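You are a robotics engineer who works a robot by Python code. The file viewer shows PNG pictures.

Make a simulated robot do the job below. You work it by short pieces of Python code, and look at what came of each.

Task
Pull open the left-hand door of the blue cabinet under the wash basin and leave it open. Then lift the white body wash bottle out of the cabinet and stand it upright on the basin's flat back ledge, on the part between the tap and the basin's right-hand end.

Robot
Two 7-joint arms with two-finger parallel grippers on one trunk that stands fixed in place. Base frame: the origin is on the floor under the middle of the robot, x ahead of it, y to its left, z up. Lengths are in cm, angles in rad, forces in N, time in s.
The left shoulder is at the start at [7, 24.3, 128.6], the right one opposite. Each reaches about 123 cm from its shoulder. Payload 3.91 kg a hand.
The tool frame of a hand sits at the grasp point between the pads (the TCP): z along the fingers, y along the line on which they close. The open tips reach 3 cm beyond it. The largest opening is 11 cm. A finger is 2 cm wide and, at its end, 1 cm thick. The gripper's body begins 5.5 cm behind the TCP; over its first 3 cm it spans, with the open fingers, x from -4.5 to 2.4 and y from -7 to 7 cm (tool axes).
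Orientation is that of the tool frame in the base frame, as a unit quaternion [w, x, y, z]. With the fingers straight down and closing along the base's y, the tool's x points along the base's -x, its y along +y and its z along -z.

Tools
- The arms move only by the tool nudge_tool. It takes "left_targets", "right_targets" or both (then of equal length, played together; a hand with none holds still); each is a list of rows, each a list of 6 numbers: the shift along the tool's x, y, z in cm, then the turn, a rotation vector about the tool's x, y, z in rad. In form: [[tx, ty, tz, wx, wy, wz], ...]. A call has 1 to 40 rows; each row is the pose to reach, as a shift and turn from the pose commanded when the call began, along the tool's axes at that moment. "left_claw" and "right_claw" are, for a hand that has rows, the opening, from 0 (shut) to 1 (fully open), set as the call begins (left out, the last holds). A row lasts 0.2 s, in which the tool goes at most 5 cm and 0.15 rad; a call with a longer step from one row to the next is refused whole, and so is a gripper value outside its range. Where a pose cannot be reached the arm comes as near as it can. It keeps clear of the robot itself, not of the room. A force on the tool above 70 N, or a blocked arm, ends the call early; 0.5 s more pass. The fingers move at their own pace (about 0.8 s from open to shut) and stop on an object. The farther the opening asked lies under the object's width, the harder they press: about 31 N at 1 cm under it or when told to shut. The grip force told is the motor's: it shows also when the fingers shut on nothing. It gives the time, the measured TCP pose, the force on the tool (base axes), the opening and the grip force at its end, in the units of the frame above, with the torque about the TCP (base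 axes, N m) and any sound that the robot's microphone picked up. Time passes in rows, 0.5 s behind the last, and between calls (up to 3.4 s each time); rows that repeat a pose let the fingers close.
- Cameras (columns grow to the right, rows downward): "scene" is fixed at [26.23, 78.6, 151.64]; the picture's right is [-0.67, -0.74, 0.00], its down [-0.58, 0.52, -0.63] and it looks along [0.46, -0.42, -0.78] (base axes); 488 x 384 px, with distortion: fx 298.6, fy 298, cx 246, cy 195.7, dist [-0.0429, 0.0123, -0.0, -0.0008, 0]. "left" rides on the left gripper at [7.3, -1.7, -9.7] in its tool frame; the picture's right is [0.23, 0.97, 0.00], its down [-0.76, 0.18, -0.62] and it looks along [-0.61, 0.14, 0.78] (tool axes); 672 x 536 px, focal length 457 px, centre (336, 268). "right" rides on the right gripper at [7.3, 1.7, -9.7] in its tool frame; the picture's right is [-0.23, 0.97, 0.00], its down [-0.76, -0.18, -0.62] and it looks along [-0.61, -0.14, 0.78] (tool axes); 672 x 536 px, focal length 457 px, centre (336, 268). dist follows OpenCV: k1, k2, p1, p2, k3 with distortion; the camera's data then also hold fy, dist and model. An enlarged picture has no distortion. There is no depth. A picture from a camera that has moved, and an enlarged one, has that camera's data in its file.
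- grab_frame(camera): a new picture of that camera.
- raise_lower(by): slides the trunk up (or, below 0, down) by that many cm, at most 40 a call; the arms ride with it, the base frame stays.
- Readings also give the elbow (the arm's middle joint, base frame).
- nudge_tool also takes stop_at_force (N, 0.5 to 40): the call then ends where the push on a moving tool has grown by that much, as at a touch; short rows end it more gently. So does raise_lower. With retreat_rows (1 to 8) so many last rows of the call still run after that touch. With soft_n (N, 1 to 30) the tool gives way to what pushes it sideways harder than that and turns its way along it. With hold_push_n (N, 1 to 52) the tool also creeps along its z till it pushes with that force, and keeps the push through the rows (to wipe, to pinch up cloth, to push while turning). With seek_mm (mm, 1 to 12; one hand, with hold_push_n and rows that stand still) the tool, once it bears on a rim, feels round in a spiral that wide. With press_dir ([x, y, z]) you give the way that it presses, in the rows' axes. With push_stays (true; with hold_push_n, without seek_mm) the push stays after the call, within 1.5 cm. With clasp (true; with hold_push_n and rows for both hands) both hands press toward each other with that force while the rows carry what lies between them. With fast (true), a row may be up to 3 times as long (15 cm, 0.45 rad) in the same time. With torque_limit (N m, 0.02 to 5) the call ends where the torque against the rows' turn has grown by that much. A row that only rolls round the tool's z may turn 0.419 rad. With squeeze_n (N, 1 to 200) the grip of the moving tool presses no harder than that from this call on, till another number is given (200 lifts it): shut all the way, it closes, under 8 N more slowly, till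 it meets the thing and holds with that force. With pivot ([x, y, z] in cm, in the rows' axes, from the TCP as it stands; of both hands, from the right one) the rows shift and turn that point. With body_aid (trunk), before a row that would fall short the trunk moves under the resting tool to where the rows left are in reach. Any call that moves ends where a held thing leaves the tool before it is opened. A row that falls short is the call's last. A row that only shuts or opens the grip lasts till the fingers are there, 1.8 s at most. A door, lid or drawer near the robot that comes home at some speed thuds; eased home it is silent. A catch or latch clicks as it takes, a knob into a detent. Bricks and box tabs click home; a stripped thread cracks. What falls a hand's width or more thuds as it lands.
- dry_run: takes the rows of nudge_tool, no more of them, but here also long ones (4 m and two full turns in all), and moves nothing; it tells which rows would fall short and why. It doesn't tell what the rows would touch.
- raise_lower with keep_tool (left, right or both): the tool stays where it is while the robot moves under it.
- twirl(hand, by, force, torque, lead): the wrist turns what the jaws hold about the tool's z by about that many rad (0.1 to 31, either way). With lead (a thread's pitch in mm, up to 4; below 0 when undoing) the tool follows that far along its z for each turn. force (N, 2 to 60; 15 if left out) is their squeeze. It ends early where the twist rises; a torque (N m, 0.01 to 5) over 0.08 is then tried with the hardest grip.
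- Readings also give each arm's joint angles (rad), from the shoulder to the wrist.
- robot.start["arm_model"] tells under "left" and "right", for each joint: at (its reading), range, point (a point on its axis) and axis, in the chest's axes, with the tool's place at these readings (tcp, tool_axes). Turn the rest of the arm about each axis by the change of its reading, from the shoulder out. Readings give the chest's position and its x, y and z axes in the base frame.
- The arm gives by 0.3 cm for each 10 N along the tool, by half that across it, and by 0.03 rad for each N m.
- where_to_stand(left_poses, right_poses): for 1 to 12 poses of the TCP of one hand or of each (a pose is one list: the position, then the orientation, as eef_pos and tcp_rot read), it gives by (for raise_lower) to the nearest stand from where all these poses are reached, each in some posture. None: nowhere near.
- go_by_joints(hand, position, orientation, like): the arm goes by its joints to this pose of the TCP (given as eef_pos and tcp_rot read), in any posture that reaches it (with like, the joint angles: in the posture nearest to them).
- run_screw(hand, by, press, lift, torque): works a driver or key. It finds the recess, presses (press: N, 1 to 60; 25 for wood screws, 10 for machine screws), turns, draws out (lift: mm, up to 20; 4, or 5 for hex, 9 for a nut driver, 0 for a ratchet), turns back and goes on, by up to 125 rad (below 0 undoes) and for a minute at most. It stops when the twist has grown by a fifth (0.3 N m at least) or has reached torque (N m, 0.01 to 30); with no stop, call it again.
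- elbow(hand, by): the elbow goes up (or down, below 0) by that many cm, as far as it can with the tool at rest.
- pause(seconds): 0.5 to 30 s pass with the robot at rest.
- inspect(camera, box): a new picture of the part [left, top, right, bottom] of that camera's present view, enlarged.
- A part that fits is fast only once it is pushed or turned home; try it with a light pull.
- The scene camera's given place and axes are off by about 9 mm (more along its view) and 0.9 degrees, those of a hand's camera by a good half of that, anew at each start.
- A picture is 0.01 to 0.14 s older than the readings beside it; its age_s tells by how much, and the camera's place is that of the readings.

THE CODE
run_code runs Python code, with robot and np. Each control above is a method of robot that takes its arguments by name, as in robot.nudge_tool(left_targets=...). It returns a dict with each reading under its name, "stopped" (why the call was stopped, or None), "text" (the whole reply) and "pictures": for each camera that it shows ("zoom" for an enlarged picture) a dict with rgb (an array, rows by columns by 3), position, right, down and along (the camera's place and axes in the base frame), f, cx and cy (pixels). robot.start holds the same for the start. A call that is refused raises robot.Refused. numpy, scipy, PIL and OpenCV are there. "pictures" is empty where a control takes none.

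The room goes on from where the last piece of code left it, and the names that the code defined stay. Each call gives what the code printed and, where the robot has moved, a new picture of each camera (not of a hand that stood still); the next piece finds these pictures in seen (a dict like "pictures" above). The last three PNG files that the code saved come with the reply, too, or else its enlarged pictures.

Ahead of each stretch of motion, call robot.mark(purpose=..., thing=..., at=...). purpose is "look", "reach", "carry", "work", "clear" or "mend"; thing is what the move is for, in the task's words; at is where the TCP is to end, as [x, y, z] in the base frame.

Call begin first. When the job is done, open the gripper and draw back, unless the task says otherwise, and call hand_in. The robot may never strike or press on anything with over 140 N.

Request:
begin()

```text
The code runs in /workdir/runs/start0.
time_s: 0.0
left_eef_pos: [46.58, 55.12, 111.69]
left_tcp_rot: [0.0, 0.001, 1.0, -0.001]
left_ft_force: [0.0, -0.4, 0.2]
left_torque: [-0.02, 0.03, -0.02]
left_gripper_width: 10.98
left_grip_force: 0.1
left_joint angles: [-0.391, 1.25, 0.642, 2.306, 1.491, -1.934, 0.559]
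left_elbow: [3.96, 76.62, 113.61]
right_eef_pos: [72.89, 3.65, 111.11]
right_tcp_rot: [-0.001, 0.0, 1.0, -0.001]
right_ft_force: [0.5, 0.5, 0.1]
right_torque: [0.02, -0.01, 0.0]
right_gripper_width: 11.0
right_grip_force: 0.0
right_joint angles: [1.251, 0.382, -1.134, 1.803, 1.332, -1.929, 1.309]
right_elbow: [56.35, -41.66, 113.79]
trunk travel left (down, up): [-73.1, 20.9]
chest position: [0.96, 0.45, 128.46]
chest axes: [[1.0, -0.0002, -0.0074], [0.0002, 1.0, -0.0037], [0.0074, 0.0037, 1.0]]
at 0 s; pictures: scene, right, left
```

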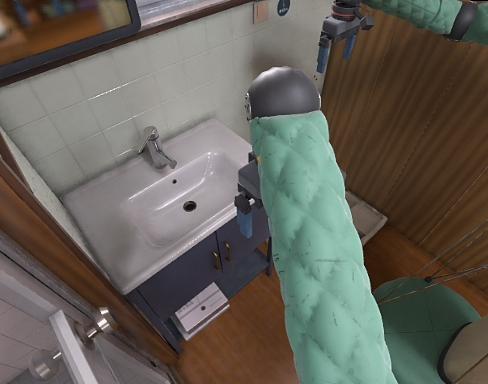

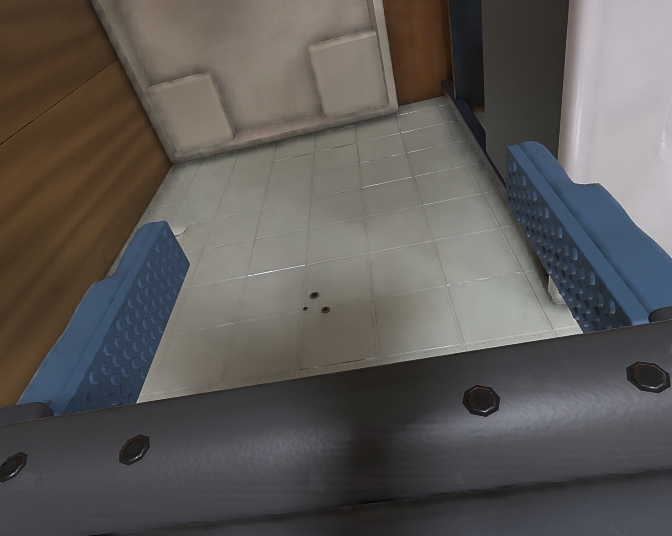

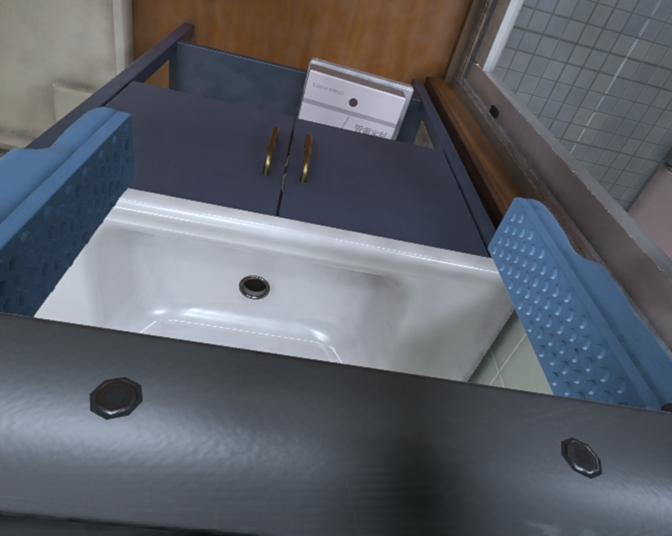

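```python
import json
s=robot.start
for k,v in s.items():
    if k not in('pictures','text'): print(k, v)
for c,p in s['pictures'].items():
    print(c,{k:v for k,v in p.items() if k!='rgb'})
z=robot.inspect(camera='scene',box=[40,100,320,370])
```

```text
stopped None
time_s 0.0
left_eef_pos [46.58, 55.12, 111.69]
left_tcp_rot [0.0, 0.001, 1.0, -0.001]
left_ft_force [0.0, -0.4, 0.2]
left_torque [-0.02, 0.03, -0.02]
left_gripper_width 10.98
left_grip_force 0.1
left_joint angles [-0.391, 1.25, 0.642, 2.306, 1.491, -1.934, 0.559]
left_elbow [3.96, 76.62, 113.61]
right_eef_pos [72.89, 3.65, 111.11]
right_tcp_rot [-0.001, 0.0, 1.0, -0.001]
right_ft_force [0.5, 0.5, 0.1]
right_torque [0.02, -0.01, 0.0]
right_gripper_width 11.0
right_grip_force 0.0
right_joint angles [1.251, 0.382, -1.134, 1.803, 1.332, -1.929, 1.309]
right_elbow [56.35, -41.66, 113.79]
trunk travel left (down, up) [-73.1, 20.9]
chest position [0.96, 0.45, 128.46]
chest axes [[1.0, -0.0002, -0.0074], [0.0002, 1.0, -0.0037], [0.0074, 0.0037, 1.0]]
arm_model {'left': {'at': [-0.3913, 1.25, 0.64228, 2.30593, 1.49069, -1.93382, 0.55816], 'range': [[-1.15192, 2.96706], [-0.40143, 2.56563], [-2.56563, 2.56563], [0.03491, 2.51327], [-2.86234, 2.86234], [-2.00713, 2.00713], [-3.00197, 3.00197]], 'point': [[6.05, 15.11, 0.18], [6.05, 23.77, 0.21], [4.13, 39.18, -4.48], [3.21, 75.85, -14.56], [17.85, 70.98, -8.99], [44.59, 54.09, 3.32], [44.67, 54.12, -2.18]], 'axis': [[0.0, -1.0, -0.0037], [0.9272, 0.0014, -0.3745], [0.1181, -0.9501, 0.2887], [0.2709, -0.2489, -0.9299], [-0.7879, 0.4977, -0.3627], [-0.5296, -0.8481, -0.0133], [-0.014, -0.007, 0.9999]], 'slides': [False, False, False, False, False, False, False], 'tcp': [44.86, 54.22, -15.68], 'tool_axes': [[-0.9999, 0.0002, -0.014], [0.0001, 1.0, 0.007], [0.014, 0.007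, -0.9999]]}, 'right': {'at': [1.25053, 0.3831, -1.13516, 1.80345, 1.33116, -1.92772, 1.30952], 'range': [[-1.15192, 2.96706], [-0.40143, 2.56563], [-2.56563, 2.56563], [0.03491, 2.51327], [-2.86234, 2.86234], [-2.00713, 2.00713], [-3.00197, 3.00197]], 'point': [[6.05, -16.07, 0.06], [6.05, -24.73, 0.03], [20.37, -30.78, -4.63], [55.45, -41.77, -14.37], [62.81, -27.97, -9.42], [70.84, 2.69, 2.74], [70.92, 2.72, -2.76]], 'axis': [[0.0, -1.0, -0.0037], [-0.3077, 0.0036, -0.9515], [0.8825, -0.3727, -0.2868], [0.129, -0.3948, 0.9097], [0.2366, 0.9031, 0.3584], [0.9661, -0.2579, 0.012], [0.0141, 0.0062, -0.9999]], 'slides': [False, False, False, False, False, False, False], 'tcp': [71.11, 2.8, -16.26], 'tool_axes': [[-0.9999, -0.0003, -0.0141], [-0.0004, 1.0, 0.0062], [0.0141, 0.0062, -0.9999]]}}
scene {'position': array([ 26.23,  78.6 , 151.64]), 'right': array([-0.6725, -0.7401,  0.    ]), 'down': array([-0.5774,  0.5247, -0.6256]), 'along': array([ 0.463 , -0.4207, -0.7801]), 'f': 298.6, 'cx': 246.0, 'cy': 195.7, 'fy': 298.0, 'dist': array([-0.0429,  0.0123, -0.    , -0.0008,  0.    ]), 'model': 'radial', 'age_s': 0.066}
right {'position': array([ 65.4 ,   5.22, 120.96]), 'right': array([ 2.273e-01,  9.739e-01, -3.000e-04]), 'down': array([ 0.7624, -0.1777,  0.6223]), 'along': array([ 0.606 , -0.1416, -0.7828]), 'f': 456.9, 'cx': 336.0, 'cy': 268.0, 'age_s': 0.095}
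left {'position': array([ 39.33,  53.45, 121.34]), 'right': array([-2.272e-01,  9.738e-01, -1.000e-04]), 'down': array([0.7631, 0.178 , 0.6213]), 'along': array([ 0.605 ,  0.1411, -0.7836]), 'f': 456.9, 'cx': 336.0, 'cy': 268.0, 'age_s': 0.076}
at 0 s; pictures: 002_zoom.png
```

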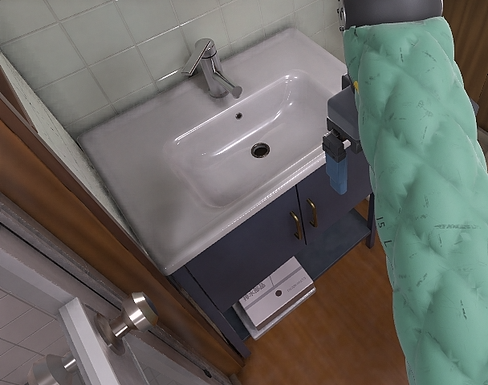

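```python
import cv2, numpy as np
from PIL import Image
from scipy.spatial.transform import Rotation as R
def ray(p,u,v):
    if 'dist' in p and p.get('dist') is not None:
        K=np.array([[p['f'],0,p['cx']],[0,p.get('fy',p['f']),p['cy']],[0,0,1]])
        x,y=cv2.undistortPoints(np.array([[[u,v]]],float),K,np.array(p['dist'],float))[0,0]
    else:
        x=(u-p['cx'])/p['f']; y=(v-p['cy'])/p.get('fy',p['f'])
    d=x*np.array(p['right'])+y*np.array(p['down'])+np.array(p['along'])
    return np.array(p['position'],float), d/np.linalg.norm(d)
def tri(*obs):
    A=np.zeros((3,3));b=np.zeros(3);rs=[ray(*o) for o in obs]
    for o,d in rs:
        M=np.eye(3)-np.outer(d,d);A+=M;b+=M@o
    X=np.linalg.solve(A,b)
    return X.round(2),[round(float(np.linalg.norm(np.cross(X-o,d))),2) for o,d in rs]
def onplane(p,u,v,ax,val):
    o,d=ray(p,u,v);return (o+d*(val-o[ax])/d[ax]).round(2)
def proj(p,X):
    d=np.array(X,float)-p['position'];z=d@p['along'];x=d@p['right']/z;y=d@p['down']/z
    if p.get('dist') is not None:
        k1,k2,p1,p2,k3=p['dist'];r2=x*x+y*y;f=1+k1*r2+k2*r2*r2
        x,y=x*f+2*p1*x*y+p2*(r2+2*x*x),y*f+p1*(r2+2*y*y)+2*p2*x*y
    return np.array([p['cx']+p['f']*x,p['cy']+p.get('fy',p['f'])*y]).round(1)
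S0=s['pictures']['scene'];L0=s['pictures']['left'];R0=s['pictures']['right']
def zoom(cam,box):
    z=robot.inspect(camera=cam,box=box)['pictures']['zoom']
    return z
zs1=zoom('scene',[180,215,270,286])
zl1=zoom('left',[220,100,370,220])
print({k:v for k,v in zs1.items() if k!='rgb'},zs1['rgb'].shape)
print({k:v for k,v in zl1.items() if k!='rgb'},zl1['rgb'].shape)
```

```text
{'position': array([ 26.23,  78.6 , 151.64]), 'right': array([-0.6725, -0.7401,  0.    ]), 'down': array([-0.5774,  0.5247, -0.6256]), 'along': array([ 0.463 , -0.4207, -0.7801]), 'f': 1605.7, 'cx': 357.2, 'cy': -104.1, 'age_s': 0.066} (385, 488, 3)
{'position': array([ 39.33,  53.45, 121.34]), 'right': array([-2.272e-01,  9.738e-01, -1.000e-04]), 'down': array([0.7631, 0.178 , 0.6213]), 'along': array([ 0.605 ,  0.1411, -0.7836]), 'f': 2040.8, 'cx': 519.1, 'cy': 750.4, 'age_s': 0.076} (536, 672, 3)
at 0 s; pictures: 003_zoom.png, 004_zoom.png
```

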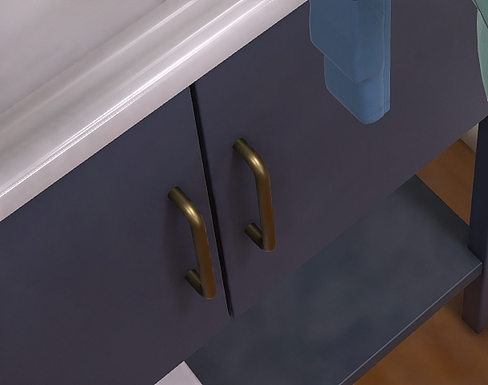

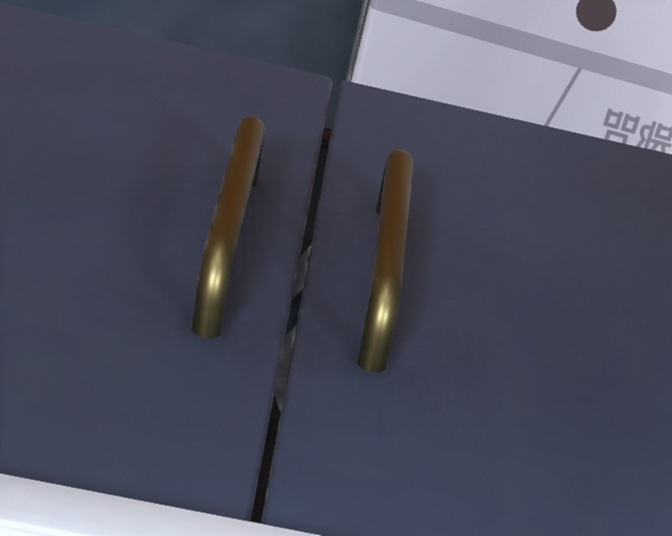

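```python
print('L top foot',tri((zs1,174,193),(zl1,372,364)))
print('R top foot',tri((zs1,239,145),(zl1,206,329)))
print('door bottom',tri((zs1,231,317),(zl1,341,81)))
print('L bottom outer',tri((zs1,208,292),(zl1,400,160)))
print('R bottom outer',tri((zs1,268,245),(zl1,251,127)))
print('L top bend',tri((zs1,193,215),(zl1,385,300)))
print('drain',tri((S0,190,206),(L0,254,287)))
zs2=zoom('scene',[90,250,240,370])
zl2=zoom('left',[380,40,672,330])
zs3=zoom('scene',[120,100,270,220])
```

```text
L top foot (array([67.85, 55.76, 66.52]), [0.44, 0.44])
R top foot (array([67.78, 50.82, 66.54]), [0.47, 0.47])
door bottom (array([67.69, 53.26, 45.39]), [0.42, 0.42])
L bottom outer (array([66.04, 55.69, 55.57]), [0.4, 0.4])
R bottom outer (array([66.05, 50.67, 55.47]), [0.43, 0.43])
L top bend (array([66.07, 55.75, 66.04]), [0.34, 0.34])
drain (array([83.88, 51.87, 71.02]), [0.37, 0.37])
at 0 s; pictures: 005_zoom.png, 006_zoom.png, 007_zoom.png
```

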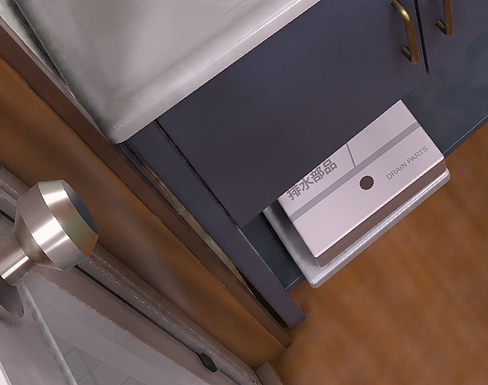

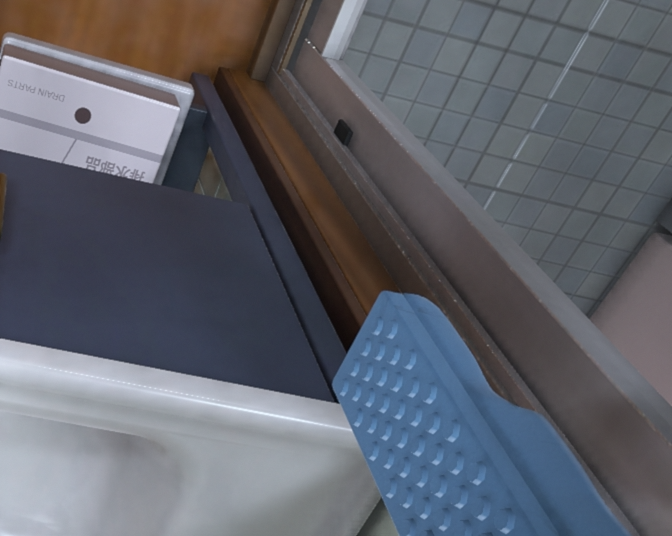

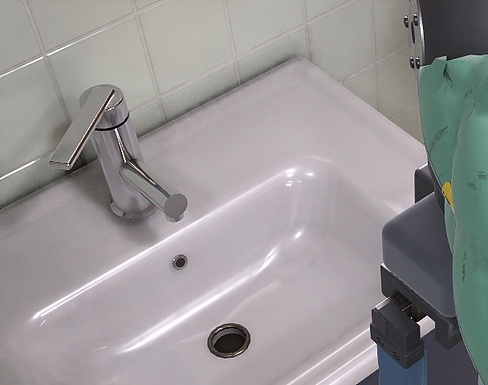

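```python
print('door bottom hinge corner',tri((zs2,240,229),(zl2,249,204)))
print('hinge top on plane',onplane(zs2,156,120,0,67.8),onplane(zl2,335,400,0,67.8))
print('leg foot',tri((zs2,303,317),(zl2,192,76)))
print('box dot',tri((zs2,367,183),(zl2,82,115)))
print('tray corner',tri((zs2,315,285),(zl2,193,87)),tri((zs2,449,175),(zl2,6,35)))
for z in (78,80,82,84,86):
    print(z,'basin FL',onplane(zs2,115,137,2,z),'BL',onplane(S0,61,197,2,z),'BR',onplane(zs3,299,57,2,z),'tap',onplane(zs3,134,205,2,z), 'left edge by L', onplane(L0,468,380,2,z),onplane(L0,513,311,2,z))
print('R cam edge', [onplane(R0,560,150,2,z) for z in (80,84)],[onplane(R0,570,10,2,z) for z in (80,84)])
print('floor pts', onplane(zl2,220,70,2,0),onplane(zl2,255,78,2,0),onplane(zl2,277,0,2,0),onplane(zl2,305,0,2,0))
zs4=zoom('scene',[0,230,190,384])
zs5=zoom('scene',[0,0,488,384])
```

```text
door bottom hinge corner (array([68.05, 79.9 , 44.06]), [0.36, 0.36])
hinge top on plane [67.8  80.   75.53] [67.8  79.39 76.65]
leg foot (array([68.48, 80.34, -0.1 ]), [0.67, 0.67])
box dot (array([69.58, 64.22, 23.93]), [0.59, 0.59])
tray corner (array([65.26, 76.75, 18.57]), [0.47, 0.47]) (array([64.88, 54.11, 17.04]), [0.61, 0.61])
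78 basin FL [67.41 83.1  78.  ] BL [109.27  82.97  78.  ] BR [109.19  21.75  78.  ] tap [100.59  51.34  78.  ] left edge by L [89.2  85.44 78.  ] [74.52 85.43 78.  ]
80 basin FL [66.29 82.98 80.  ] BL [107.01  82.85  80.  ] BR [106.93  23.29  80.  ] tap [98.57 52.08 80.  ] left edge by L [86.9  83.97 80.  ] [72.9  83.95 80.  ]
82 basin FL [65.18 82.85 82.  ] BL [104.76  82.73  82.  ] BR [104.68  24.84  82.  ] tap [96.55 52.82 82.  ] left edge by L [84.6  82.49 82.  ] [71.27 82.48 82.  ]
84 basin FL [64.06 82.73 84.  ] BL [102.5   82.61  84.  ] BR [102.43  26.38  84.  ] tap [94.53 53.56 84.  ] left edge by L [82.29 81.02 84.  ] [69.65 81.   84.  ]
86 basin FL [62.94 82.61 86.  ] BL [100.25  82.49  86.  ] BR [100.18  27.93  86.  ] tap [92.51 54.3  86.  ] left edge by L [79.99 79.54 86.  ] [68.02 79.53 86.  ]
R cam edge [array([87.99, 21.79, 80.  ]), array([85.79, 20.17, 84.  ])] [array([75.94, 21.74, 80.  ]), array([74.91, 20.13, 84.  ])]
floor pts [67.51 83.94  0.  ] [67.41 89.04  0.  ] [57.46 88.16 -0.  ] [56.63 91.75  0.  ]
at 0 s; pictures: 008_zoom.png, 009_zoom.png
```

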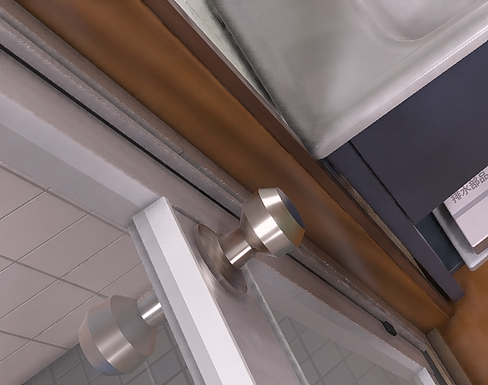

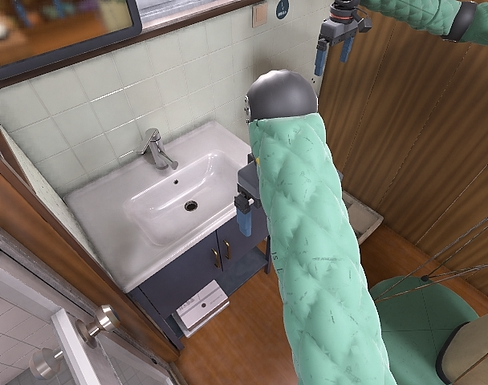

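```python
print('black piece',tri((zs2,207,362),(zl2,343,132)))
for y in (88,90,92): print(y,'rose',onplane(zs4,222,258,1,y),'knob', onplane(zs4,290,210,1,y-6))
print('corner R', onplane(R0,172,163,2,0), onplane(R0,445,97,2,0), onplane(R0,90,0,2,0))
AM=s['arm_model']
def fk(q,hand='left',chest=None,axes=None):
    m=AM[hand];pts=np.array(m['point'],float);ax=np.array(m['axis'],float)
    Rm=np.eye(3);t=np.zeros(3);P=[]
    for i in range(7):
        p=Rm@pts[i]+t;a=Rm@ax[i];P.append(p)
        Ri=R.from_rotvec(a/np.linalg.norm(a)*(q[i]-m['at'][i])).as_matrix()
        Rm=Ri@Rm;t=Ri@(t-p)+p
    tcp=Rm@np.array(m['tcp'])+t;T=Rm@np.array(m['tool_axes']).T
    C=np.array(s['chest axes'] if axes is None else axes).T;c=np.array(s['chest position'] if chest is None else chest)
    return C@tcp+c,C@T,np.array(P)@C.T+c
print(fk(s['left_joint angles']))
def Rq(q): return R.from_quat([q[1],q[2],q[3],q[0]])
def qR(r): x=r.as_quat();return [float(x[3]),float(x[0]),float(x[1]),float(x[2])]
def ori(yaw,pitch):
    y,p=np.radians([yaw,pitch])
    z=np.array([np.cos(y)*np.cos(p),np.sin(y)*np.cos(p),-np.sin(p)]);x=np.array([np.cos(y)*np.sin(p),np.sin(y)*np.sin(p),np.cos(p)])
    return R.from_matrix(np.c_[x,np.cross(z,x),z])
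poses=[[55,55.7,66]+qR(ori(0,30)),[64,55.7,62]+qR(ori(0,30)),[42,77,62]+qR(ori(0,30)),[78,66,57]+qR(ori(15,15)),[98,37,91]+qR(ori(0,15))]
print(robot.where_to_stand(left_poses=poses)['text'])
def rel(p0,r0,p,r): return list(map(float,np.r_[r0.inv().apply(np.array(p)-p0),(r0.inv()*r).as_rotvec()]))
p0=np.array(s['left_eef_pos']);r0=Rq(s['left_tcp_rot'])
d=robot.dry_run(left_targets=[rel(p0,r0,[50,55.7,68],ori(0,30))]);print(d)
```

```text
black piece (array([62.69, 90.6 , 32.35]), [0.29, 0.29])
88 rose [ 48.55  88.   108.55] knob [ 40.2  82.  124.5]
90 rose [53.3  90.   99.38] knob [ 48.41  84.   108.54]
92 rose [58.04 92.   90.21] knob [56.63 86.   92.57]
corner R [111.03 -53.62   0.  ] [110.04  23.94   0.  ] [ 69.24 -53.98   0.  ]
(array([ 45.71064034,  54.59376234, 112.24801156]), array([[-1.00000524e+00, -2.30549891e-04,  6.34831546e-03],
       [-2.36045297e-04,  1.00002645e+00,  3.13108123e-03],
       [-6.34954800e-03,  3.12897894e-03, -1.00003168e+00]]), array([[  7.014354  ,  15.559456  , 128.539323  ],
       [  7.01630861,  24.219567  , 128.537281  ],
       [  5.06610453,  39.61259772, 123.80388567],
       [  4.08218485,  76.24522248, 113.5937475 ],
       [ 18.76143199,  71.3908326 , 119.0742666 ],
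       [ 45.58604288,  54.53728014, 131.2505325 ],
       [ 45.62395052,  54.54599759, 125.74981816]]))
by: -20.0
{'stopped': None, 'text': 'every row is in reach', 'every row is in reach': '', 'pictures': {}}
at 0 s; pictures: scene
```

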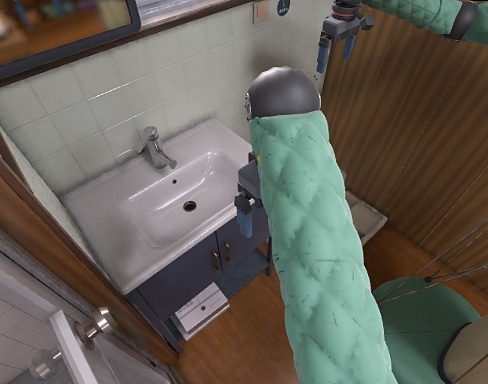

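```python
from scipy.optimize import least_squares
RNG=np.array(AM['left']['range'])
def ik(p,r,q0,dz=0,w=0.5,extra=None):
    ch=np.array(s['chest position'])+[0,0,dz]
    def f(q):
        t,T,P=fk(q,chest=ch)
        e=np.r_[(t-p)*3,100*(R.from_matrix(T)*r.inv()).as_rotvec(),w*(q-q0)]
        return e if extra is None else np.r_[e,extra(q,P)]
    o=least_squares(f,np.clip(q0,RNG[:,0]+.011,RNG[:,1]-.011),bounds=(RNG[:,0]+.01,RNG[:,1]-.01))
    t,T,P=fk(o.x,chest=ch)
    return o.x,np.linalg.norm(t-p),P
def sim(path,q,dz=0,every=3):
    q=np.array(q)
    for i,(p,r) in enumerate(path):
        q,e,P=ik(np.array(p),r,q,dz)
        if i%every==every-1 or i==len(path)-1: print(i,np.round(p,0),q.round(2),'e',round(e,2),'el',P[3].round(0),'wr',P[5].round(0))
    return q
def ypr(yaw,pitch,roll): return ori(yaw,pitch)*R.from_rotvec([0,0,np.radians(roll)])
print((ypr(0,90,180)*r0.inv()).magnitude())
H=np.array([68.5,80])
def arc(th,h0=np.array([64.5,55.7]),H=H):
    a=-np.radians(th);d=h0-H
    return H+[d[0]*np.cos(a)-d[1]*np.sin(a),d[0]*np.sin(a)+d[1]*np.cos(a)]
for dz in (-20,-35):
  for sg in (1,-1):
    print('dz',dz,'sg',sg)
    a=p0+[0,0,dz];b=np.array([52,55.7,67])
    path=[(a+(b-a)*t,ypr(0,90-65*t,sg*180*(1-t))) for t in np.linspace(0,1,13)[1:]]
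    q=sim(path,s['left_joint angles'],dz,4)
    q=sim([([64,55.7,61],ori(0,25))],q,dz)
    q=sim([(np.r_[arc(th),61],ori(0,25)) for th in range(10,81,10)],q,dz,4)
    q=sim([([50,58,62],ori(15,20)),([78,66,57],ori(15,15)),([55,58,62],ori(15,15)),([55,50,95],ori(5,15)),([98,37,92],ori(0,15))],q,dz,1)
```

```text
0.0028284252391304566
dz -20 sg 1
3 [48. 55. 83.] [-0.37  0.92  0.59  2.35  1.06 -1.72  1.38] e 0.0 el [-1. 68. 78.] wr [ 41.  55. 101.]
7 [50. 56. 75.] [-0.28  0.41  0.62  2.34  0.73 -1.48  1.98] e 0.0 el [-3. 48. 61.] wr [37. 56. 89.]
11 [52. 56. 67.] [-0.12 -0.07  0.81  2.2   0.81 -1.2   2.41] e 0.0 el [ 3. 23. 55.] wr [35. 56. 75.]
0 [64. 56. 61.] [ 0.03 -0.06  0.72  1.96  0.7  -1.08  2.35] e 0.0 el [11. 24. 54.] wr [47. 56. 69.]
3 [50. 64. 61.] [-0.15  0.01  0.9   2.02  0.97 -1.14  2.27] e 0.0 el [ 1. 28. 55.] wr [33. 64. 69.]
7 [44. 80. 61.] [-0.17  0.22  1.06  1.79  1.2  -1.21  2.15] e 0.0 el [-0. 39. 57.] wr [27. 80. 69.]
0 [50 58 62] [-0.05 -0.27  0.94  2.16  0.74 -1.    2.28] e 0.0 el [ 6. 13. 56.] wr [33. 53. 68.]
1 [78 66 57] [ 0.32 -0.05  0.84  1.54  0.69 -0.71  2.15] e 0.0 el [27. 24. 58.] wr [60. 61. 62.]
2 [55 58 62] [ 0.   -0.26  0.91  2.08  0.77 -0.9   2.22] e 0.0 el [ 9. 13. 56.] wr [37. 53. 67.]
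3 [55 50 95] [ 0.29 -0.03  0.76  2.5   0.54 -1.58  2.71] e 0.56 el [25. 25. 57.] wr [ 37.  49. 100.]
4 [98 37 92] [ 0.68 -0.16  0.4   1.69  0.14 -1.05  2.66] e 0.0 el [43. 17. 69.] wr [80. 37. 97.]
dz -20 sg -1
3 [48. 55. 83.] [-0.57  1.07  0.66  2.35  1.13 -1.54 -0.62] e 0.0 el [-3. 73. 87.] wr [ 41.  55. 101.]
7 [50. 56. 75.] [-0.81  1.01  0.6   2.34  0.78 -0.93 -1.61] e 0.0 el [-10.  71.  88.] wr [37. 56. 89.]
11 [52. 56. 67.] [-0.82  0.97  0.34  2.2   0.06 -0.42 -2.19] e 0.0 el [-12.  70.  86.] wr [35. 56. 75.]
0 [64. 56. 61.] [-0.37  0.97 -0.01  1.96  0.1  -0.43 -2.27] e 0.0 el [-1. 69. 79.] wr [47. 56. 69.]
3 [50. 64. 61.] [-0.87  0.94  0.38  2.02  0.11 -0.2  -2.26] e 0.0 el [-14.  69.  86.] wr [33. 64. 69.]
7 [44. 80. 61.] [-1.13  1.02  0.59  1.79  0.18  0.12 -2.2 ] e 0.0 el [-16.  71.  94.] wr [27. 80. 69.]
0 [50 58 62] [-0.67  0.62  0.31  2.16 -0.14 -0.49 -2.25] e 0.0 el [-17.  57.  72.] wr [33. 53. 69.]
1 [78 66 57] [-0.01  0.67  0.01  1.54 -0.1  -0.33 -2.34] e 0.0 el [11. 58. 66.] wr [60. 61. 62.]
2 [55 58 62] [-0.53  0.55  0.29  2.08 -0.15 -0.44 -2.35] e 0.0 el [-13.  53.  67.] wr [37. 53. 67.]
3 [55 50 95] [-0.57  1.01  0.6   2.5   0.39 -0.88 -2.31] e 0.56 el [-5. 71. 84.] wr [ 37.  49. 100.]
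4 [98 37 92] [ 0.62  0.47 -0.23  1.69  0.25 -0.91 -2.81] e 0.0 el [38. 48. 71.] wr [80. 37. 97.]
dz -35 sg 1
3 [48. 55. 73.] [-0.33  0.99  0.64  2.37  1.15 -1.77  1.43] e 0.0 el [ 1. 71. 66.] wr [41. 55. 91.]
7 [50. 56. 70.] [-0.2   0.57  0.67  2.41  0.85 -1.63  2.14] e 0.0 el [ 1. 55. 49.] wr [37. 56. 84.]
11 [52. 56. 67.] [-0.02  0.09  0.81  2.38  0.77 -1.44  2.68] e 0.0 el [ 8. 32. 40.] wr [35. 56. 75.]
0 [64. 56. 61.] [ 0.09  0.07  0.67  2.15  0.63 -1.29  2.61] e 0.0 el [15. 30. 40.] wr [47. 56. 69.]
3 [50. 64. 61.] [-0.08  0.13  0.93  2.22  0.92 -1.35  2.53] e 0.0 el [ 5. 34. 40.] wr [33. 64. 69.]
7 [44. 80. 61.] [-0.11  0.31  1.12  1.97  1.14 -1.39  2.39] e 0.0 el [ 3. 44. 43.] wr [27. 80. 69.]
0 [50 58 62] [ 0.01 -0.14  0.91  2.37  0.6  -1.24  2.57] e 0.0 el [10. 19. 40.] wr [33. 53. 68.]
1 [78 66 57] [ 0.36  0.    0.77  1.76  0.48 -0.91  2.45] e 0.0 el [29. 27. 44.] wr [60. 61. 62.]
2 [55 58 62] [ 0.07 -0.15  0.86  2.29  0.59 -1.13  2.52] e 0.0 el [13. 19. 40.] wr [37. 53. 67.]
3 [55 50 95] [ 0.55  0.25  0.63  2.5   0.54 -1.87  2.99] e 0.92 el [37. 40. 51.] wr [ 37.  49. 100.]
4 [98 37 92] [ 0.81  0.04  0.2   1.71  0.14 -1.23  2.94] e 0.0 el [49. 27. 59.] wr [80. 37. 97.]
dz -35 sg -1
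3 [48. 55. 73.] [-0.51  1.1   0.72  2.37  1.21 -1.63 -0.61] e 0.0 el [-1. 73. 73.] wr [41. 55. 91.]
7 [50. 56. 70.] [-0.7   0.99  0.75  2.41  0.95 -1.16 -1.68] e 0.0 el [-9. 71. 71.] wr [37. 56. 84.]
11 [52. 56. 67.] [-0.9   0.99  0.69  2.38  0.5  -0.61 -2.45] e 0.0 el [-13.  71.  74.] wr [35. 56. 75.]
0 [64. 56. 61.] [-0.43  1.04  0.23  2.15  0.42 -0.62 -2.45] e 0.0 el [-1. 71. 68.] wr [47. 56. 69.]
3 [50. 64. 61.] [-1.02  0.95  0.73  2.22  0.64 -0.38 -2.64] e 0.0 el [-17.  70.  76.] wr [33. 64. 69.]
7 [44. 80. 61.] [-1.14  0.91  0.88  2.03  1.02 -0.25 -2.99] e 2.33 el [-20.  69.  79.] wr [28. 76. 68.]
0 [50 58 62] [-0.56  0.51  0.55  2.37  0.35 -0.78 -2.74] e 0.0 el [-15.  53.  53.] wr [33. 53. 68.]
1 [78 66 57] [ 0.04  0.58  0.24  1.76  0.3  -0.61 -2.87] e 0.0 el [12. 55. 49.] wr [60. 61. 62.]
2 [55 58 62] [-0.4   0.44  0.5   2.29  0.32 -0.74 -2.85] e 0.0 el [-9. 49. 48.] wr [37. 53. 67.]
3 [55 50 95] [-0.2   1.08  0.67  2.5   0.76 -1.19 -2.46] e 0.91 el [ 5. 73. 70.] wr [ 37.  49. 100.]
4 [98 37 92] [-1.14  2.21  1.04  1.71  0.39 -0.68 -1.56] e 0.0 el [ 40.  66. 106.] wr [80. 37. 97.]
at 0 s; pictures: none, as the robot has not moved
```

```python
def show(o):
    print({k:o[k] for k in o if k.startswith('left') or k in('stopped','time_s','chest position') or 'sound' in k})
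    extra=[l for l in o['text'].split('\n') if not l.startswith(('left_','right_','chest','time_s','trunk'))]
    if extra: print(extra)
CMD={'p':None,'r':None}
def sync(o): CMD['p']=np.array(o['left_eef_pos']);CMD['r']=Rq(o['left_tcp_rot'])
def rows_of(path): return [rel(CMD['p'],CMD['r'],p,r) for p,r in path]
def steps(path):
    pp=[(CMD['p'],CMD['r'])]+list(path)
    return max(np.linalg.norm(np.array(a[0])-b[0]) for a,b in zip(pp,pp[1:])),max((a[1].inv()*b[1]).magnitude() for a,b in zip(pp,pp[1:]))
def go(path,**kw):
    global last
    o=robot.nudge_tool(left_targets=rows_of(path),**kw);last=o
    if o['stopped'] or 'soft_n' in kw: sync(o)
    else: CMD['p']=np.array(path[-1][0],float);CMD['r']=path[-1][1]
    show(o);return o
def ease(n,k=0.25):
    t=(np.arange(n)+.5)/n;v=np.minimum(1,np.minimum(t,1-t)/k+0.15);return np.cumsum(v)/v.sum()
pre=np.array([55.0,52.9,65.0])
robot.mark(purpose='reach',thing='handle of the left-hand cabinet door',at=[63.7,55.2,61.7])
o=robot.raise_lower(by=-20);show(o);sync(o)
a=CMD['p'].copy()
c=np.array([47.5,52.0,70.0])
path=[((1-t)**2*a+2*t*(1-t)*c+t*t*pre,ypr(15*t,90-70*t,180*(1-t))) for t in ease(28,0.15)]
print(steps(path));d=robot.dry_run(left_targets=rows_of(path));print(d['text'])
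if 'every row' in d['text'] and steps(path)[1]<0.15: o=go(path,left_claw=0.32)
```

```text
{'stopped': None, 'time_s': 3.1, 'left_eef_pos': [46.44, 54.95, 91.78], 'left_tcp_rot': [-0.001, 0.001, 1.0, -0.001], 'left_ft_force': [-0.4, -0.2, -1.1], 'left_torque': [-0.01, -0.01, 0.02], 'left_gripper_width': 10.98, 'left_grip_force': 0.1, 'left_joint angles': [-0.387, 1.251, 0.641, 2.304, 1.492, -1.936, 0.557], 'left_elbow': [4.09, 76.2, 93.61], 'chest position': [0.83, 0.37, 108.63]}
(np.float64(1.6246023123167195), 0.14447839884420788)
every row is in reach
{'stopped': None, 'time_s': 10.0, 'left_eef_pos': [54.99, 52.96, 65.16], 'left_tcp_rot': [-0.077, 0.811, 0.109, 0.57], 'left_ft_force': [0.1, -0.3, 0.3], 'left_torque': [-0.04, 0.05, 0.03], 'left_gripper_width': 3.51, 'left_grip_force': 0.1, 'left_joint angles': [-0.168, -0.157, 0.672, 2.215, 0.525, -0.862, 2.618], 'left_elbow': [0.74, 18.03, 54.95], "left joints allow a turn about the tool's z of": [6.283, 0.0], 'chest position': [0.79, -0.01, 108.65]}
["left joints allow a turn about the tool's z of: [6.283, 0.0]"]
at 10 s; pictures: scene, right, left
```

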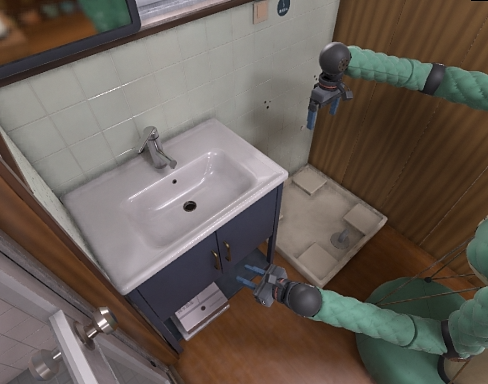

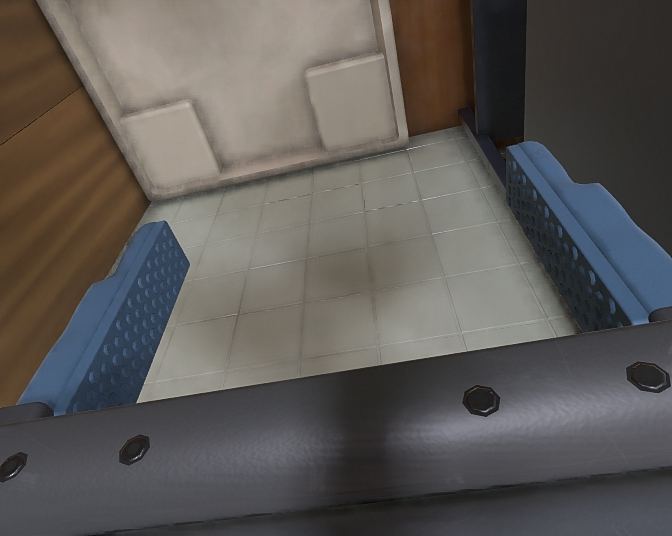

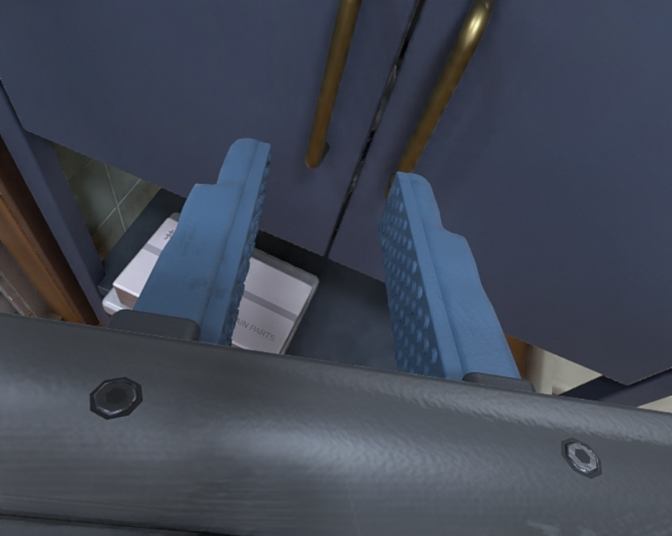

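```python
L1=seen['left'];S1=seen['scene']
print({k:v for k,v in L1.items() if k!='rgb'})
zl3=zoom('left',[260,0,500,192])
zs6=zoom('scene',[200,230,290,301])
zl4=zoom('left',[0,40,360,327])
```

```text
{'position': array([48.02, 52.83, 75.29]), 'right': array([ 0.3298, -0.9199,  0.2122]), 'down': array([-0.7683, -0.3921, -0.506 ]), 'along': array([ 0.5487,  0.0038, -0.836 ]), 'f': 456.9, 'cx': 336.0, 'cy': 268.0, 'age_s': 0.075}
at 10 s; pictures: 017_zoom.png, 018_zoom.png, 019_zoom.png
```

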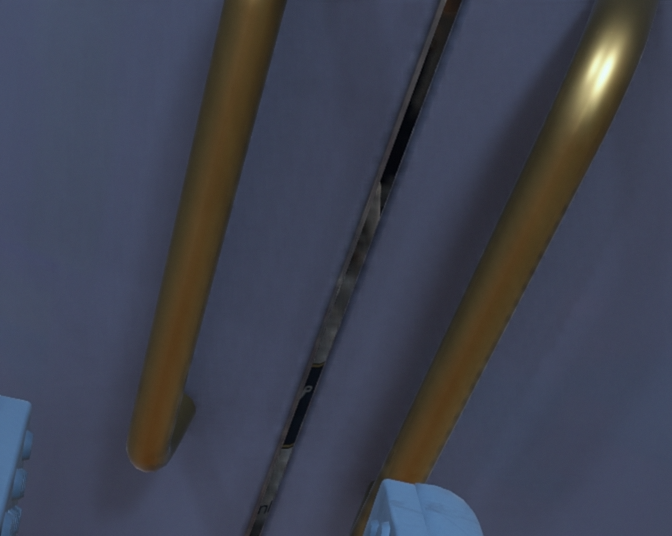

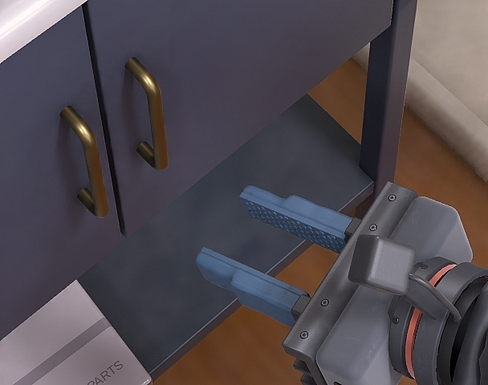

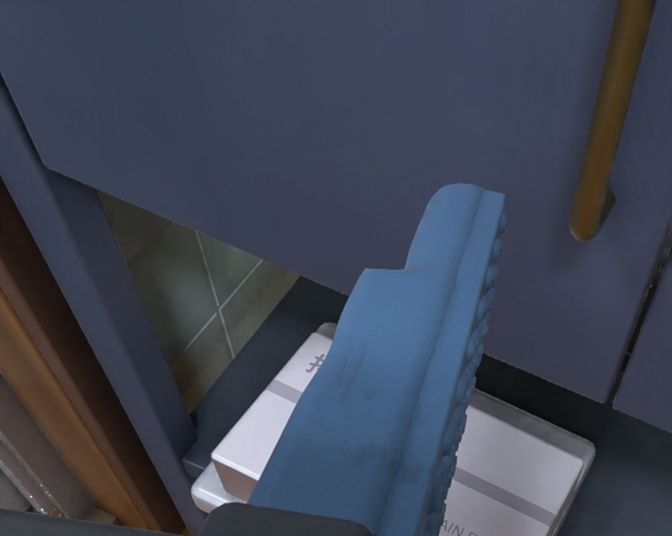

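```python
P1=(np.array(last['left_eef_pos']),Rq(last['left_tcp_rot']));P0=(p0,r0)
for nm,P,Lc,w in(('0',P0,L0,10.98),('1',P1,L1,3.51)):
    for sg in(-1,1):
        X=P[0]+P[1].apply([1,sg*w/2,3]);print(nm,sg,proj(Lc,X),proj(zs6 if nm=='1' else zs1,X))
OBS={
'Lfoot':[('s',zs1,174,193),('l',zl1,372,364)],
'Rfoot':[('s',zs1,239,145),('l',zl1,206,329)],
'dbL':[('s',zs1,230,318),('l',zl1,342,81),('l',zl4,604,403)],
'dbR':[('s',zs1,234,316),('l',zl1,331,77),('l',zl4,613,407)],
'Lbot':[('s',zs1,208,292),('l',zl1,400,162),('l',zl3,148,451)],
'Lfoot2':[('s',zs1,191,276),('l',zl3,177,405)],
'hb':[('s',zs2,240,229),('l',zl2,249,204),('l',zl4,44,166)],
'hbR':[('s',zs6,391,25),('l',L0,133,81),('l',L1,626,386)],
'dot':[('s',zs2,367,183),('l',zl2,82,115)],
'boxc':[('s',zs2,316,256),('l',zl2,180,108),('l',zl4,211,457)],
'drain':[('s',zs3,229,340),('l',L0,254.3,287)],
}
def adj(p,d):
    M=np.c_[p['right'],p['down'],p['along']];M2=M@R.from_rotvec(d[3:]).as_matrix()
    q=dict(p);q['position']=p['position']+M@d[:3];q['right'],q['down'],q['along']=M2.T;return q
def pr(p,X):
    d=np.array(X,float)-p['position'];z=d@p['along'];x=d@p['right']/z;y=d@p['down']/z
    if p.get('dist') is not None:
        k1,k2,p1,p2,k3=p['dist'];r2=x*x+y*y;f=1+k1*r2+k2*r2*r2
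        x,y=x*f+2*p1*x*y+p2*(r2+2*x*x),y*f+p1*(r2+2*y*y)+2*p2*x*y
    return np.array([p['cx']+p['f']*x,p['cy']+p.get('fy',p['f'])*y])
TIPS=[('l',L0,P0,10.98,-1,131,114),('l',L0,P0,10.98,1,514,198),('l',L1,P1,3.51,-1,270.5,144),('l',L1,P1,3.51,1,397,171.5),('s',zs6,P1,3.51,-1,204,247),('s',zs6,P1,3.51,1,241,194)]
def ba():
    names=list(OBS);X0=np.array([tri(*[o[1:] for o in OBS[n]])[0] for n in names])
    def f(v):
        D={'s':v[:6],'l':v[6:12]};tp=v[12:15];X=v[15:].reshape(-1,3);e=[]
        for n,x in zip(names,X):
            for c,p,u,w in OBS[n]: e+=list((pr(adj(p,D[c]),x)-[u,w])/p['f']/0.0015)
        for c,p,P,wd,sg,u,w in TIPS:
            x=P[0]+P[1].apply([1+tp[0],sg*(wd/2+tp[1]),3+tp[2]]);e+=list((pr(adj(p,D[c]),x)-[u,w])/p['f']/(0.006 if c=='l' else 0.002))
        e+=list(v[:3]/[.5,.5,.8])+list(v[3:6]/0.01)+list(v[6:9]/.3)+list(v[9:12]/.006)+list(tp/[.1,.1,.2])
        return np.array(e)
    o=least_squares(f,np.r_[np.zeros(15),X0.ravel()]);v=o.x
    print('cost',o.cost,v[:15].round(3))
    for n,x in zip(names,v[15:].reshape(-1,3)): print(n,x.round(2))
    return v[:6],v[6:12]
DS,DL=ba()
```

```text
0 -1 [157.3 136.8] [605.2 -89.6]
0 1 [508.2 211.7] [366.7  96.6]
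1 -1 [287.6 161.3] [179.7 233.2]
1 1 [398.7 184.7] [213.3 185.4]
cost 10.769416604134905 [-0.432 -0.316  0.25   0.002 -0.01  -0.005  0.24   0.413  0.591  0.001
  0.002  0.001  0.048  0.127 -0.194]
Lfoot [69.19 56.25 65.62]
Rfoot [69.26 51.21 65.44]
dbL [69.16 53.85 43.68]
dbR [69.14 53.43 43.68]
Lbot [67.12 56.21 55.21]
Lfoot2 [68.99 56.2  54.95]
hb [69.05 80.57 43.68]
hbR [69.25 26.71 43.33]
dot [70.71 64.89 23.35]
boxc [67.15 75.41 24.33]
drain [86.48 52.2  68.91]
at 10 s; pictures: none, as the robot has not moved
```

```python
def vline(obs):
    A=[];b=[]
    for p,u,v in obs:
        o,d=ray(p,u,v);n=np.array([-d[1],d[0]]);n/=np.linalg.norm(n);A.append(n);b.append(n@o[:2])
    x=np.linalg.lstsq(np.array(A),np.array(b),rcond=None)[0];return x.round(2),(np.array(A)@x-b).round(2)
aS=lambda p:adj(p,DS);aL=lambda p:adj(p,DL)
print(vline([(aS(zs1),201,247),(aS(zs1),206,275),(aL(zl3),213,180),(aL(zl3),177,330),(aL(zl1),392,235)]))
print(vline([(aS(zs1),265,200),(aS(zs1),268,230),(aL(zl3),533,210),(aL(zl3),460,370),(aL(zl1),231,200)]))
for u,v in((213,180),(177,330),(252,10)): print(onplane(aL(zl3),u,v,1,56.22))
print(onplane(aS(zs1),201,247,1,56.22),onplane(aS(zs1),265,200,1,51.2))
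print('bar width',np.linalg.norm(onplane(aL(zl3),186,180,0,66.7)[1]-onplane(aL(zl3),240,185,0,66.7)[1]))
```

```text
(array([67.12, 56.22]), array([-0.  ,  0.  ,  0.  ,  0.01, -0.01]))
(array([67.12, 51.15]), array([ 0.  , -0.  , -0.04,  0.05, -0.  ]))
[67.12 56.22 61.66]
[67.16 56.22 58.43]
[66.95 56.22 64.61]
[67.12 56.22 61.53] [67.04 51.2  61.38]
bar width 0.8900000000000006
at 10 s; pictures: none, as the robot has not moved
```

```python
BAR=np.array([67.1,56.22,60.4])
rg=ori(8,10);g=BAR-1.8*rg.apply([0,0,1]);print(g)
a=CMD['p'].copy();c=g-5*rg.apply([0,0,1])
path=[((1-t)**2*a+2*t*(1-t)*c+t*t*g,ori(15-7*min(1,t*1.3),20-10*min(1,t*1.3))) for t in ease(10,0.3)]
robot.mark(purpose='reach',thing='handle of the left-hand cabinet door',at=g.tolist())
o=go(path,left_claw=0.26,stop_at_force=5)
zs7=zoom('scene',[195,230,265,285])
```

```text
[65.34459739 55.97329425 60.71256672]
{'stopped': None, 'time_s': 15.0, 'left_eef_pos': [65.44, 56.07, 60.81], 'left_tcp_rot': [-0.049, 0.763, 0.056, 0.642], 'left_ft_force': [-0.3, -0.4, -0.4], 'left_torque': [0.01, 0.01, 0.0], 'left_gripper_width': 2.82, 'left_grip_force': 0.1, 'left_joint angles': [-0.108, 0.035, 0.562, 1.92, 0.833, -0.583, 2.419], 'left_elbow': [4.11, 28.02, 54.61], "left joints allow a turn about the tool's z of": [6.283, -0.698], 'chest position': [0.8, 0.12, 108.51]}
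["left joints allow a turn about the tool's z of: [6.283, -0.698]"]
at 15 s; pictures: scene, left, 021_zoom.png
```

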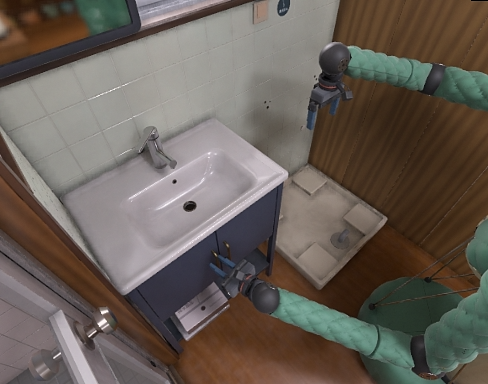

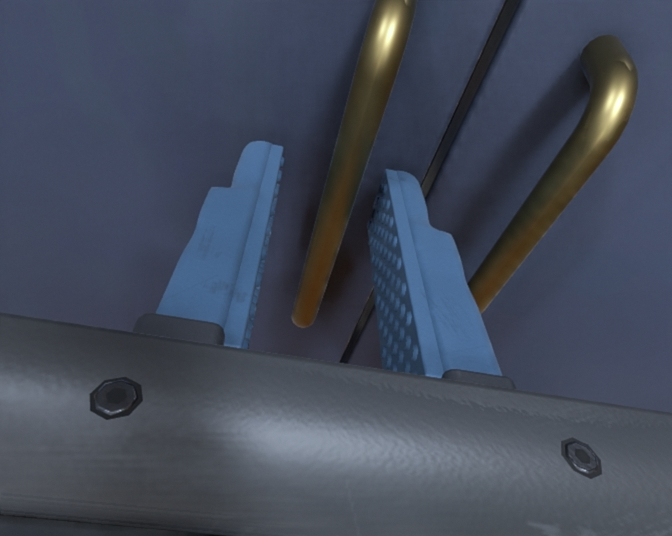

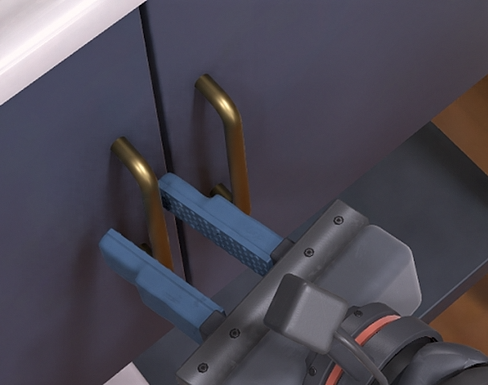

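```python
L2=seen['left'];P2=(np.array(last['left_eef_pos']),Rq(last['left_tcp_rot']))
print(pr(aL(L2),[67.12,56.21,55.21]),pr(aL(L2),[69.26,51.21,65.44]))
OBS['Lbot'].append(('l',L2,303,318));OBS['Rfoot'].append(('l',L2,602,54))
TIPS+= [('s',zs7,P2,2.82,-1,111,228),('s',zs7,P2,2.82,1,158,182),('l',L2,P2,2.82,-1,283,147),('l',L2,P2,2.82,1,386,168.5)]
DS,DL=ba()
b=vline([(aS(zs1),201,247),(aS(zs1),206,275),(aL(zl3),213,180),(aL(zl3),177,330),(aL(zl1),392,235),(aL(L2),354,150),(aL(L2),323,250)]);print(b)
print(vline([(aL(zl3),533,210),(aL(zl3),460,370),(aL(L2),552,200),(aL(L2),497,280)]))
print('bar in tool',P2[1].inv().apply(np.r_[b[0],60.4]-P2[0]))
```

```text
[302.52125113 319.0773066 ] [588.29572342  72.21328086]
cost 16.430268703252466 [-0.417 -0.44   0.189  0.001 -0.01  -0.004  0.264  0.5    0.569  0.003
  0.001  0.002  0.054  0.13  -0.226]
Lfoot [69.13 56.23 65.74]
Rfoot [68.99 51.21 65.93]
dbL [69.15 53.83 43.64]
dbR [69.12 53.41 43.64]
Lbot [67.13 56.18 55.17]
Lfoot2 [68.98 56.18 54.91]
hb [69.03 80.57 43.7 ]
hbR [69.23 26.65 43.24]
dot [70.68 64.89 23.31]
boxc [67.11 75.41 24.38]
drain [86.43 52.17 68.97]
(array([67.1 , 56.19]), array([-0.  , -0.  , -0.  ,  0.  , -0.04,  0.04,  0.01]))
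(array([66.7 , 51.13]), array([-0.04,  0.04, -0.06,  0.05]))
bar in tool [-0.12024643  0.12883545  1.70500505]
at 15 s; pictures: none, as the robot has not moved
```

```python
H=np.array([69.4,80.3]);B0=np.array([67.08,56.2])
def doorpose(th,yaw,H=H):
    r=ori(yaw,10);return (np.r_[arc(th,B0,H),60.4]-1.8*r.apply([0,0,1]),r)
robot.mark(purpose='work',thing='left-hand door of the blue cabinet',at=doorpose(82,0)[0].tolist())
o=go([(CMD['p'],CMD['r'])],left_claw=0,squeeze_n=22)
if 0.3<o['left_gripper_width']<1.3:
    path=[doorpose(20*t,8-12*t) for t in ease(10,0.3)]
    o=go(path,stop_at_force=30)
    zs8=zoom('scene',[150,230,270,325])
```

```text
{'stopped': None, 'time_s': 16.2, 'left_eef_pos': [65.34, 55.88, 60.89], 'left_tcp_rot': [-0.045, 0.765, 0.053, 0.641], 'left_ft_force': [-1.7, -5.5, 0.5], 'left_mean force': [-0.28, -2.59, -0.04], 'left_torque': [0.08, -0.04, -0.05], 'left_gripper_width': 0.87, 'left_grip_force': 20.4, 'left_joint angles': [-0.108, 0.035, 0.562, 1.922, 0.831, -0.59, 2.423], 'left_elbow': [4.11, 28.02, 54.61], "left joints allow a turn about the tool's z of": [6.283, -0.698], 'chest position': [0.78, 0.0, 108.49]}
["left joints allow a turn about the tool's z of: [6.283, -0.698]"]
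{'stopped': None, 'time_s': 20.2, 'left_eef_pos': [57.23, 58.6, 60.79], 'left_tcp_rot': [0.022, 0.765, -0.028, 0.643], 'left_ft_force': [-1.7, -4.5, 0.9], 'left_torque': [0.09, -0.08, -0.21], 'left_gripper_width': 0.87, 'left_grip_force': 20.9, 'left_joint angles': [-0.332, 0.239, 0.555, 1.95, 1.318, -0.597, 2.203], 'left_elbow': [-6.9, 38.85, 58.2], "left joints allow a turn about the tool's z of": [6.283, -1.047], 'chest position': [0.77, 0.15, 108.65]}
["left joints allow a turn about the tool's z of: [6.283, -1.047]"]
at 20 s; pictures: scene, left, 025_zoom.png
```

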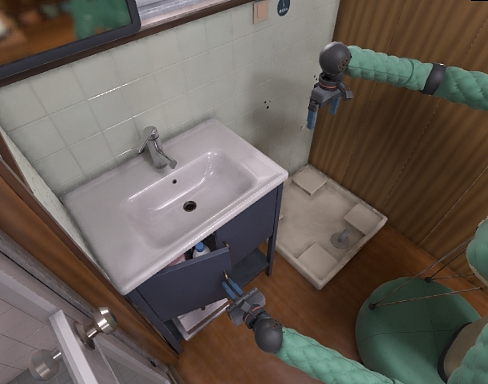

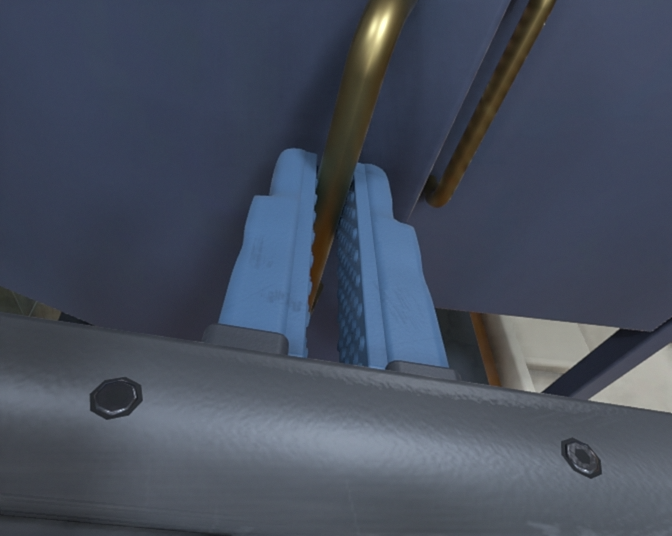

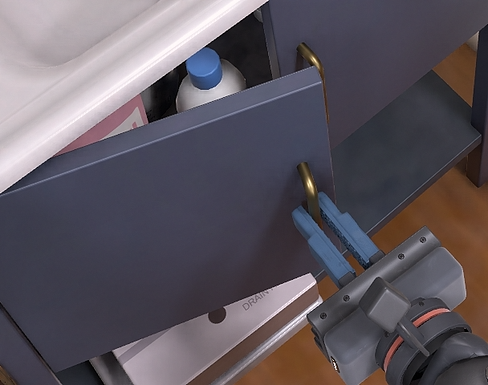

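```python
path=[doorpose(20+38*t,-4-2*t) for t in ease(14,0.25)]
print(robot.dry_run(left_targets=rows_of(path+[doorpose(70,-4),doorpose(82,0)]))['text'])
o=go(path,stop_at_force=25)
zs9=zoom('scene',[120,230,290,364])
```

```text
every row is in reach
{'stopped': None, 'time_s': 27.2, 'left_eef_pos': [45.91, 69.7, 60.96], 'left_tcp_rot': [0.03, 0.763, -0.041, 0.644], 'left_ft_force': [-2.1, -1.8, 0.4], 'left_torque': [0.26, -0.17, -0.14], 'left_gripper_width': 0.87, 'left_grip_force': 20.9, 'left_joint angles': [-0.457, 0.281, 0.777, 1.874, 1.707, -0.754, 1.923], 'left_elbow': [-13.15, 41.76, 61.77], "left joints allow a turn about the tool's z of": [4.887, -1.745], 'chest position': [0.68, 0.27, 108.53]}
["left joints allow a turn about the tool's z of: [4.887, -1.745]"]
at 27 s; pictures: scene, left, 029_zoom.png
```

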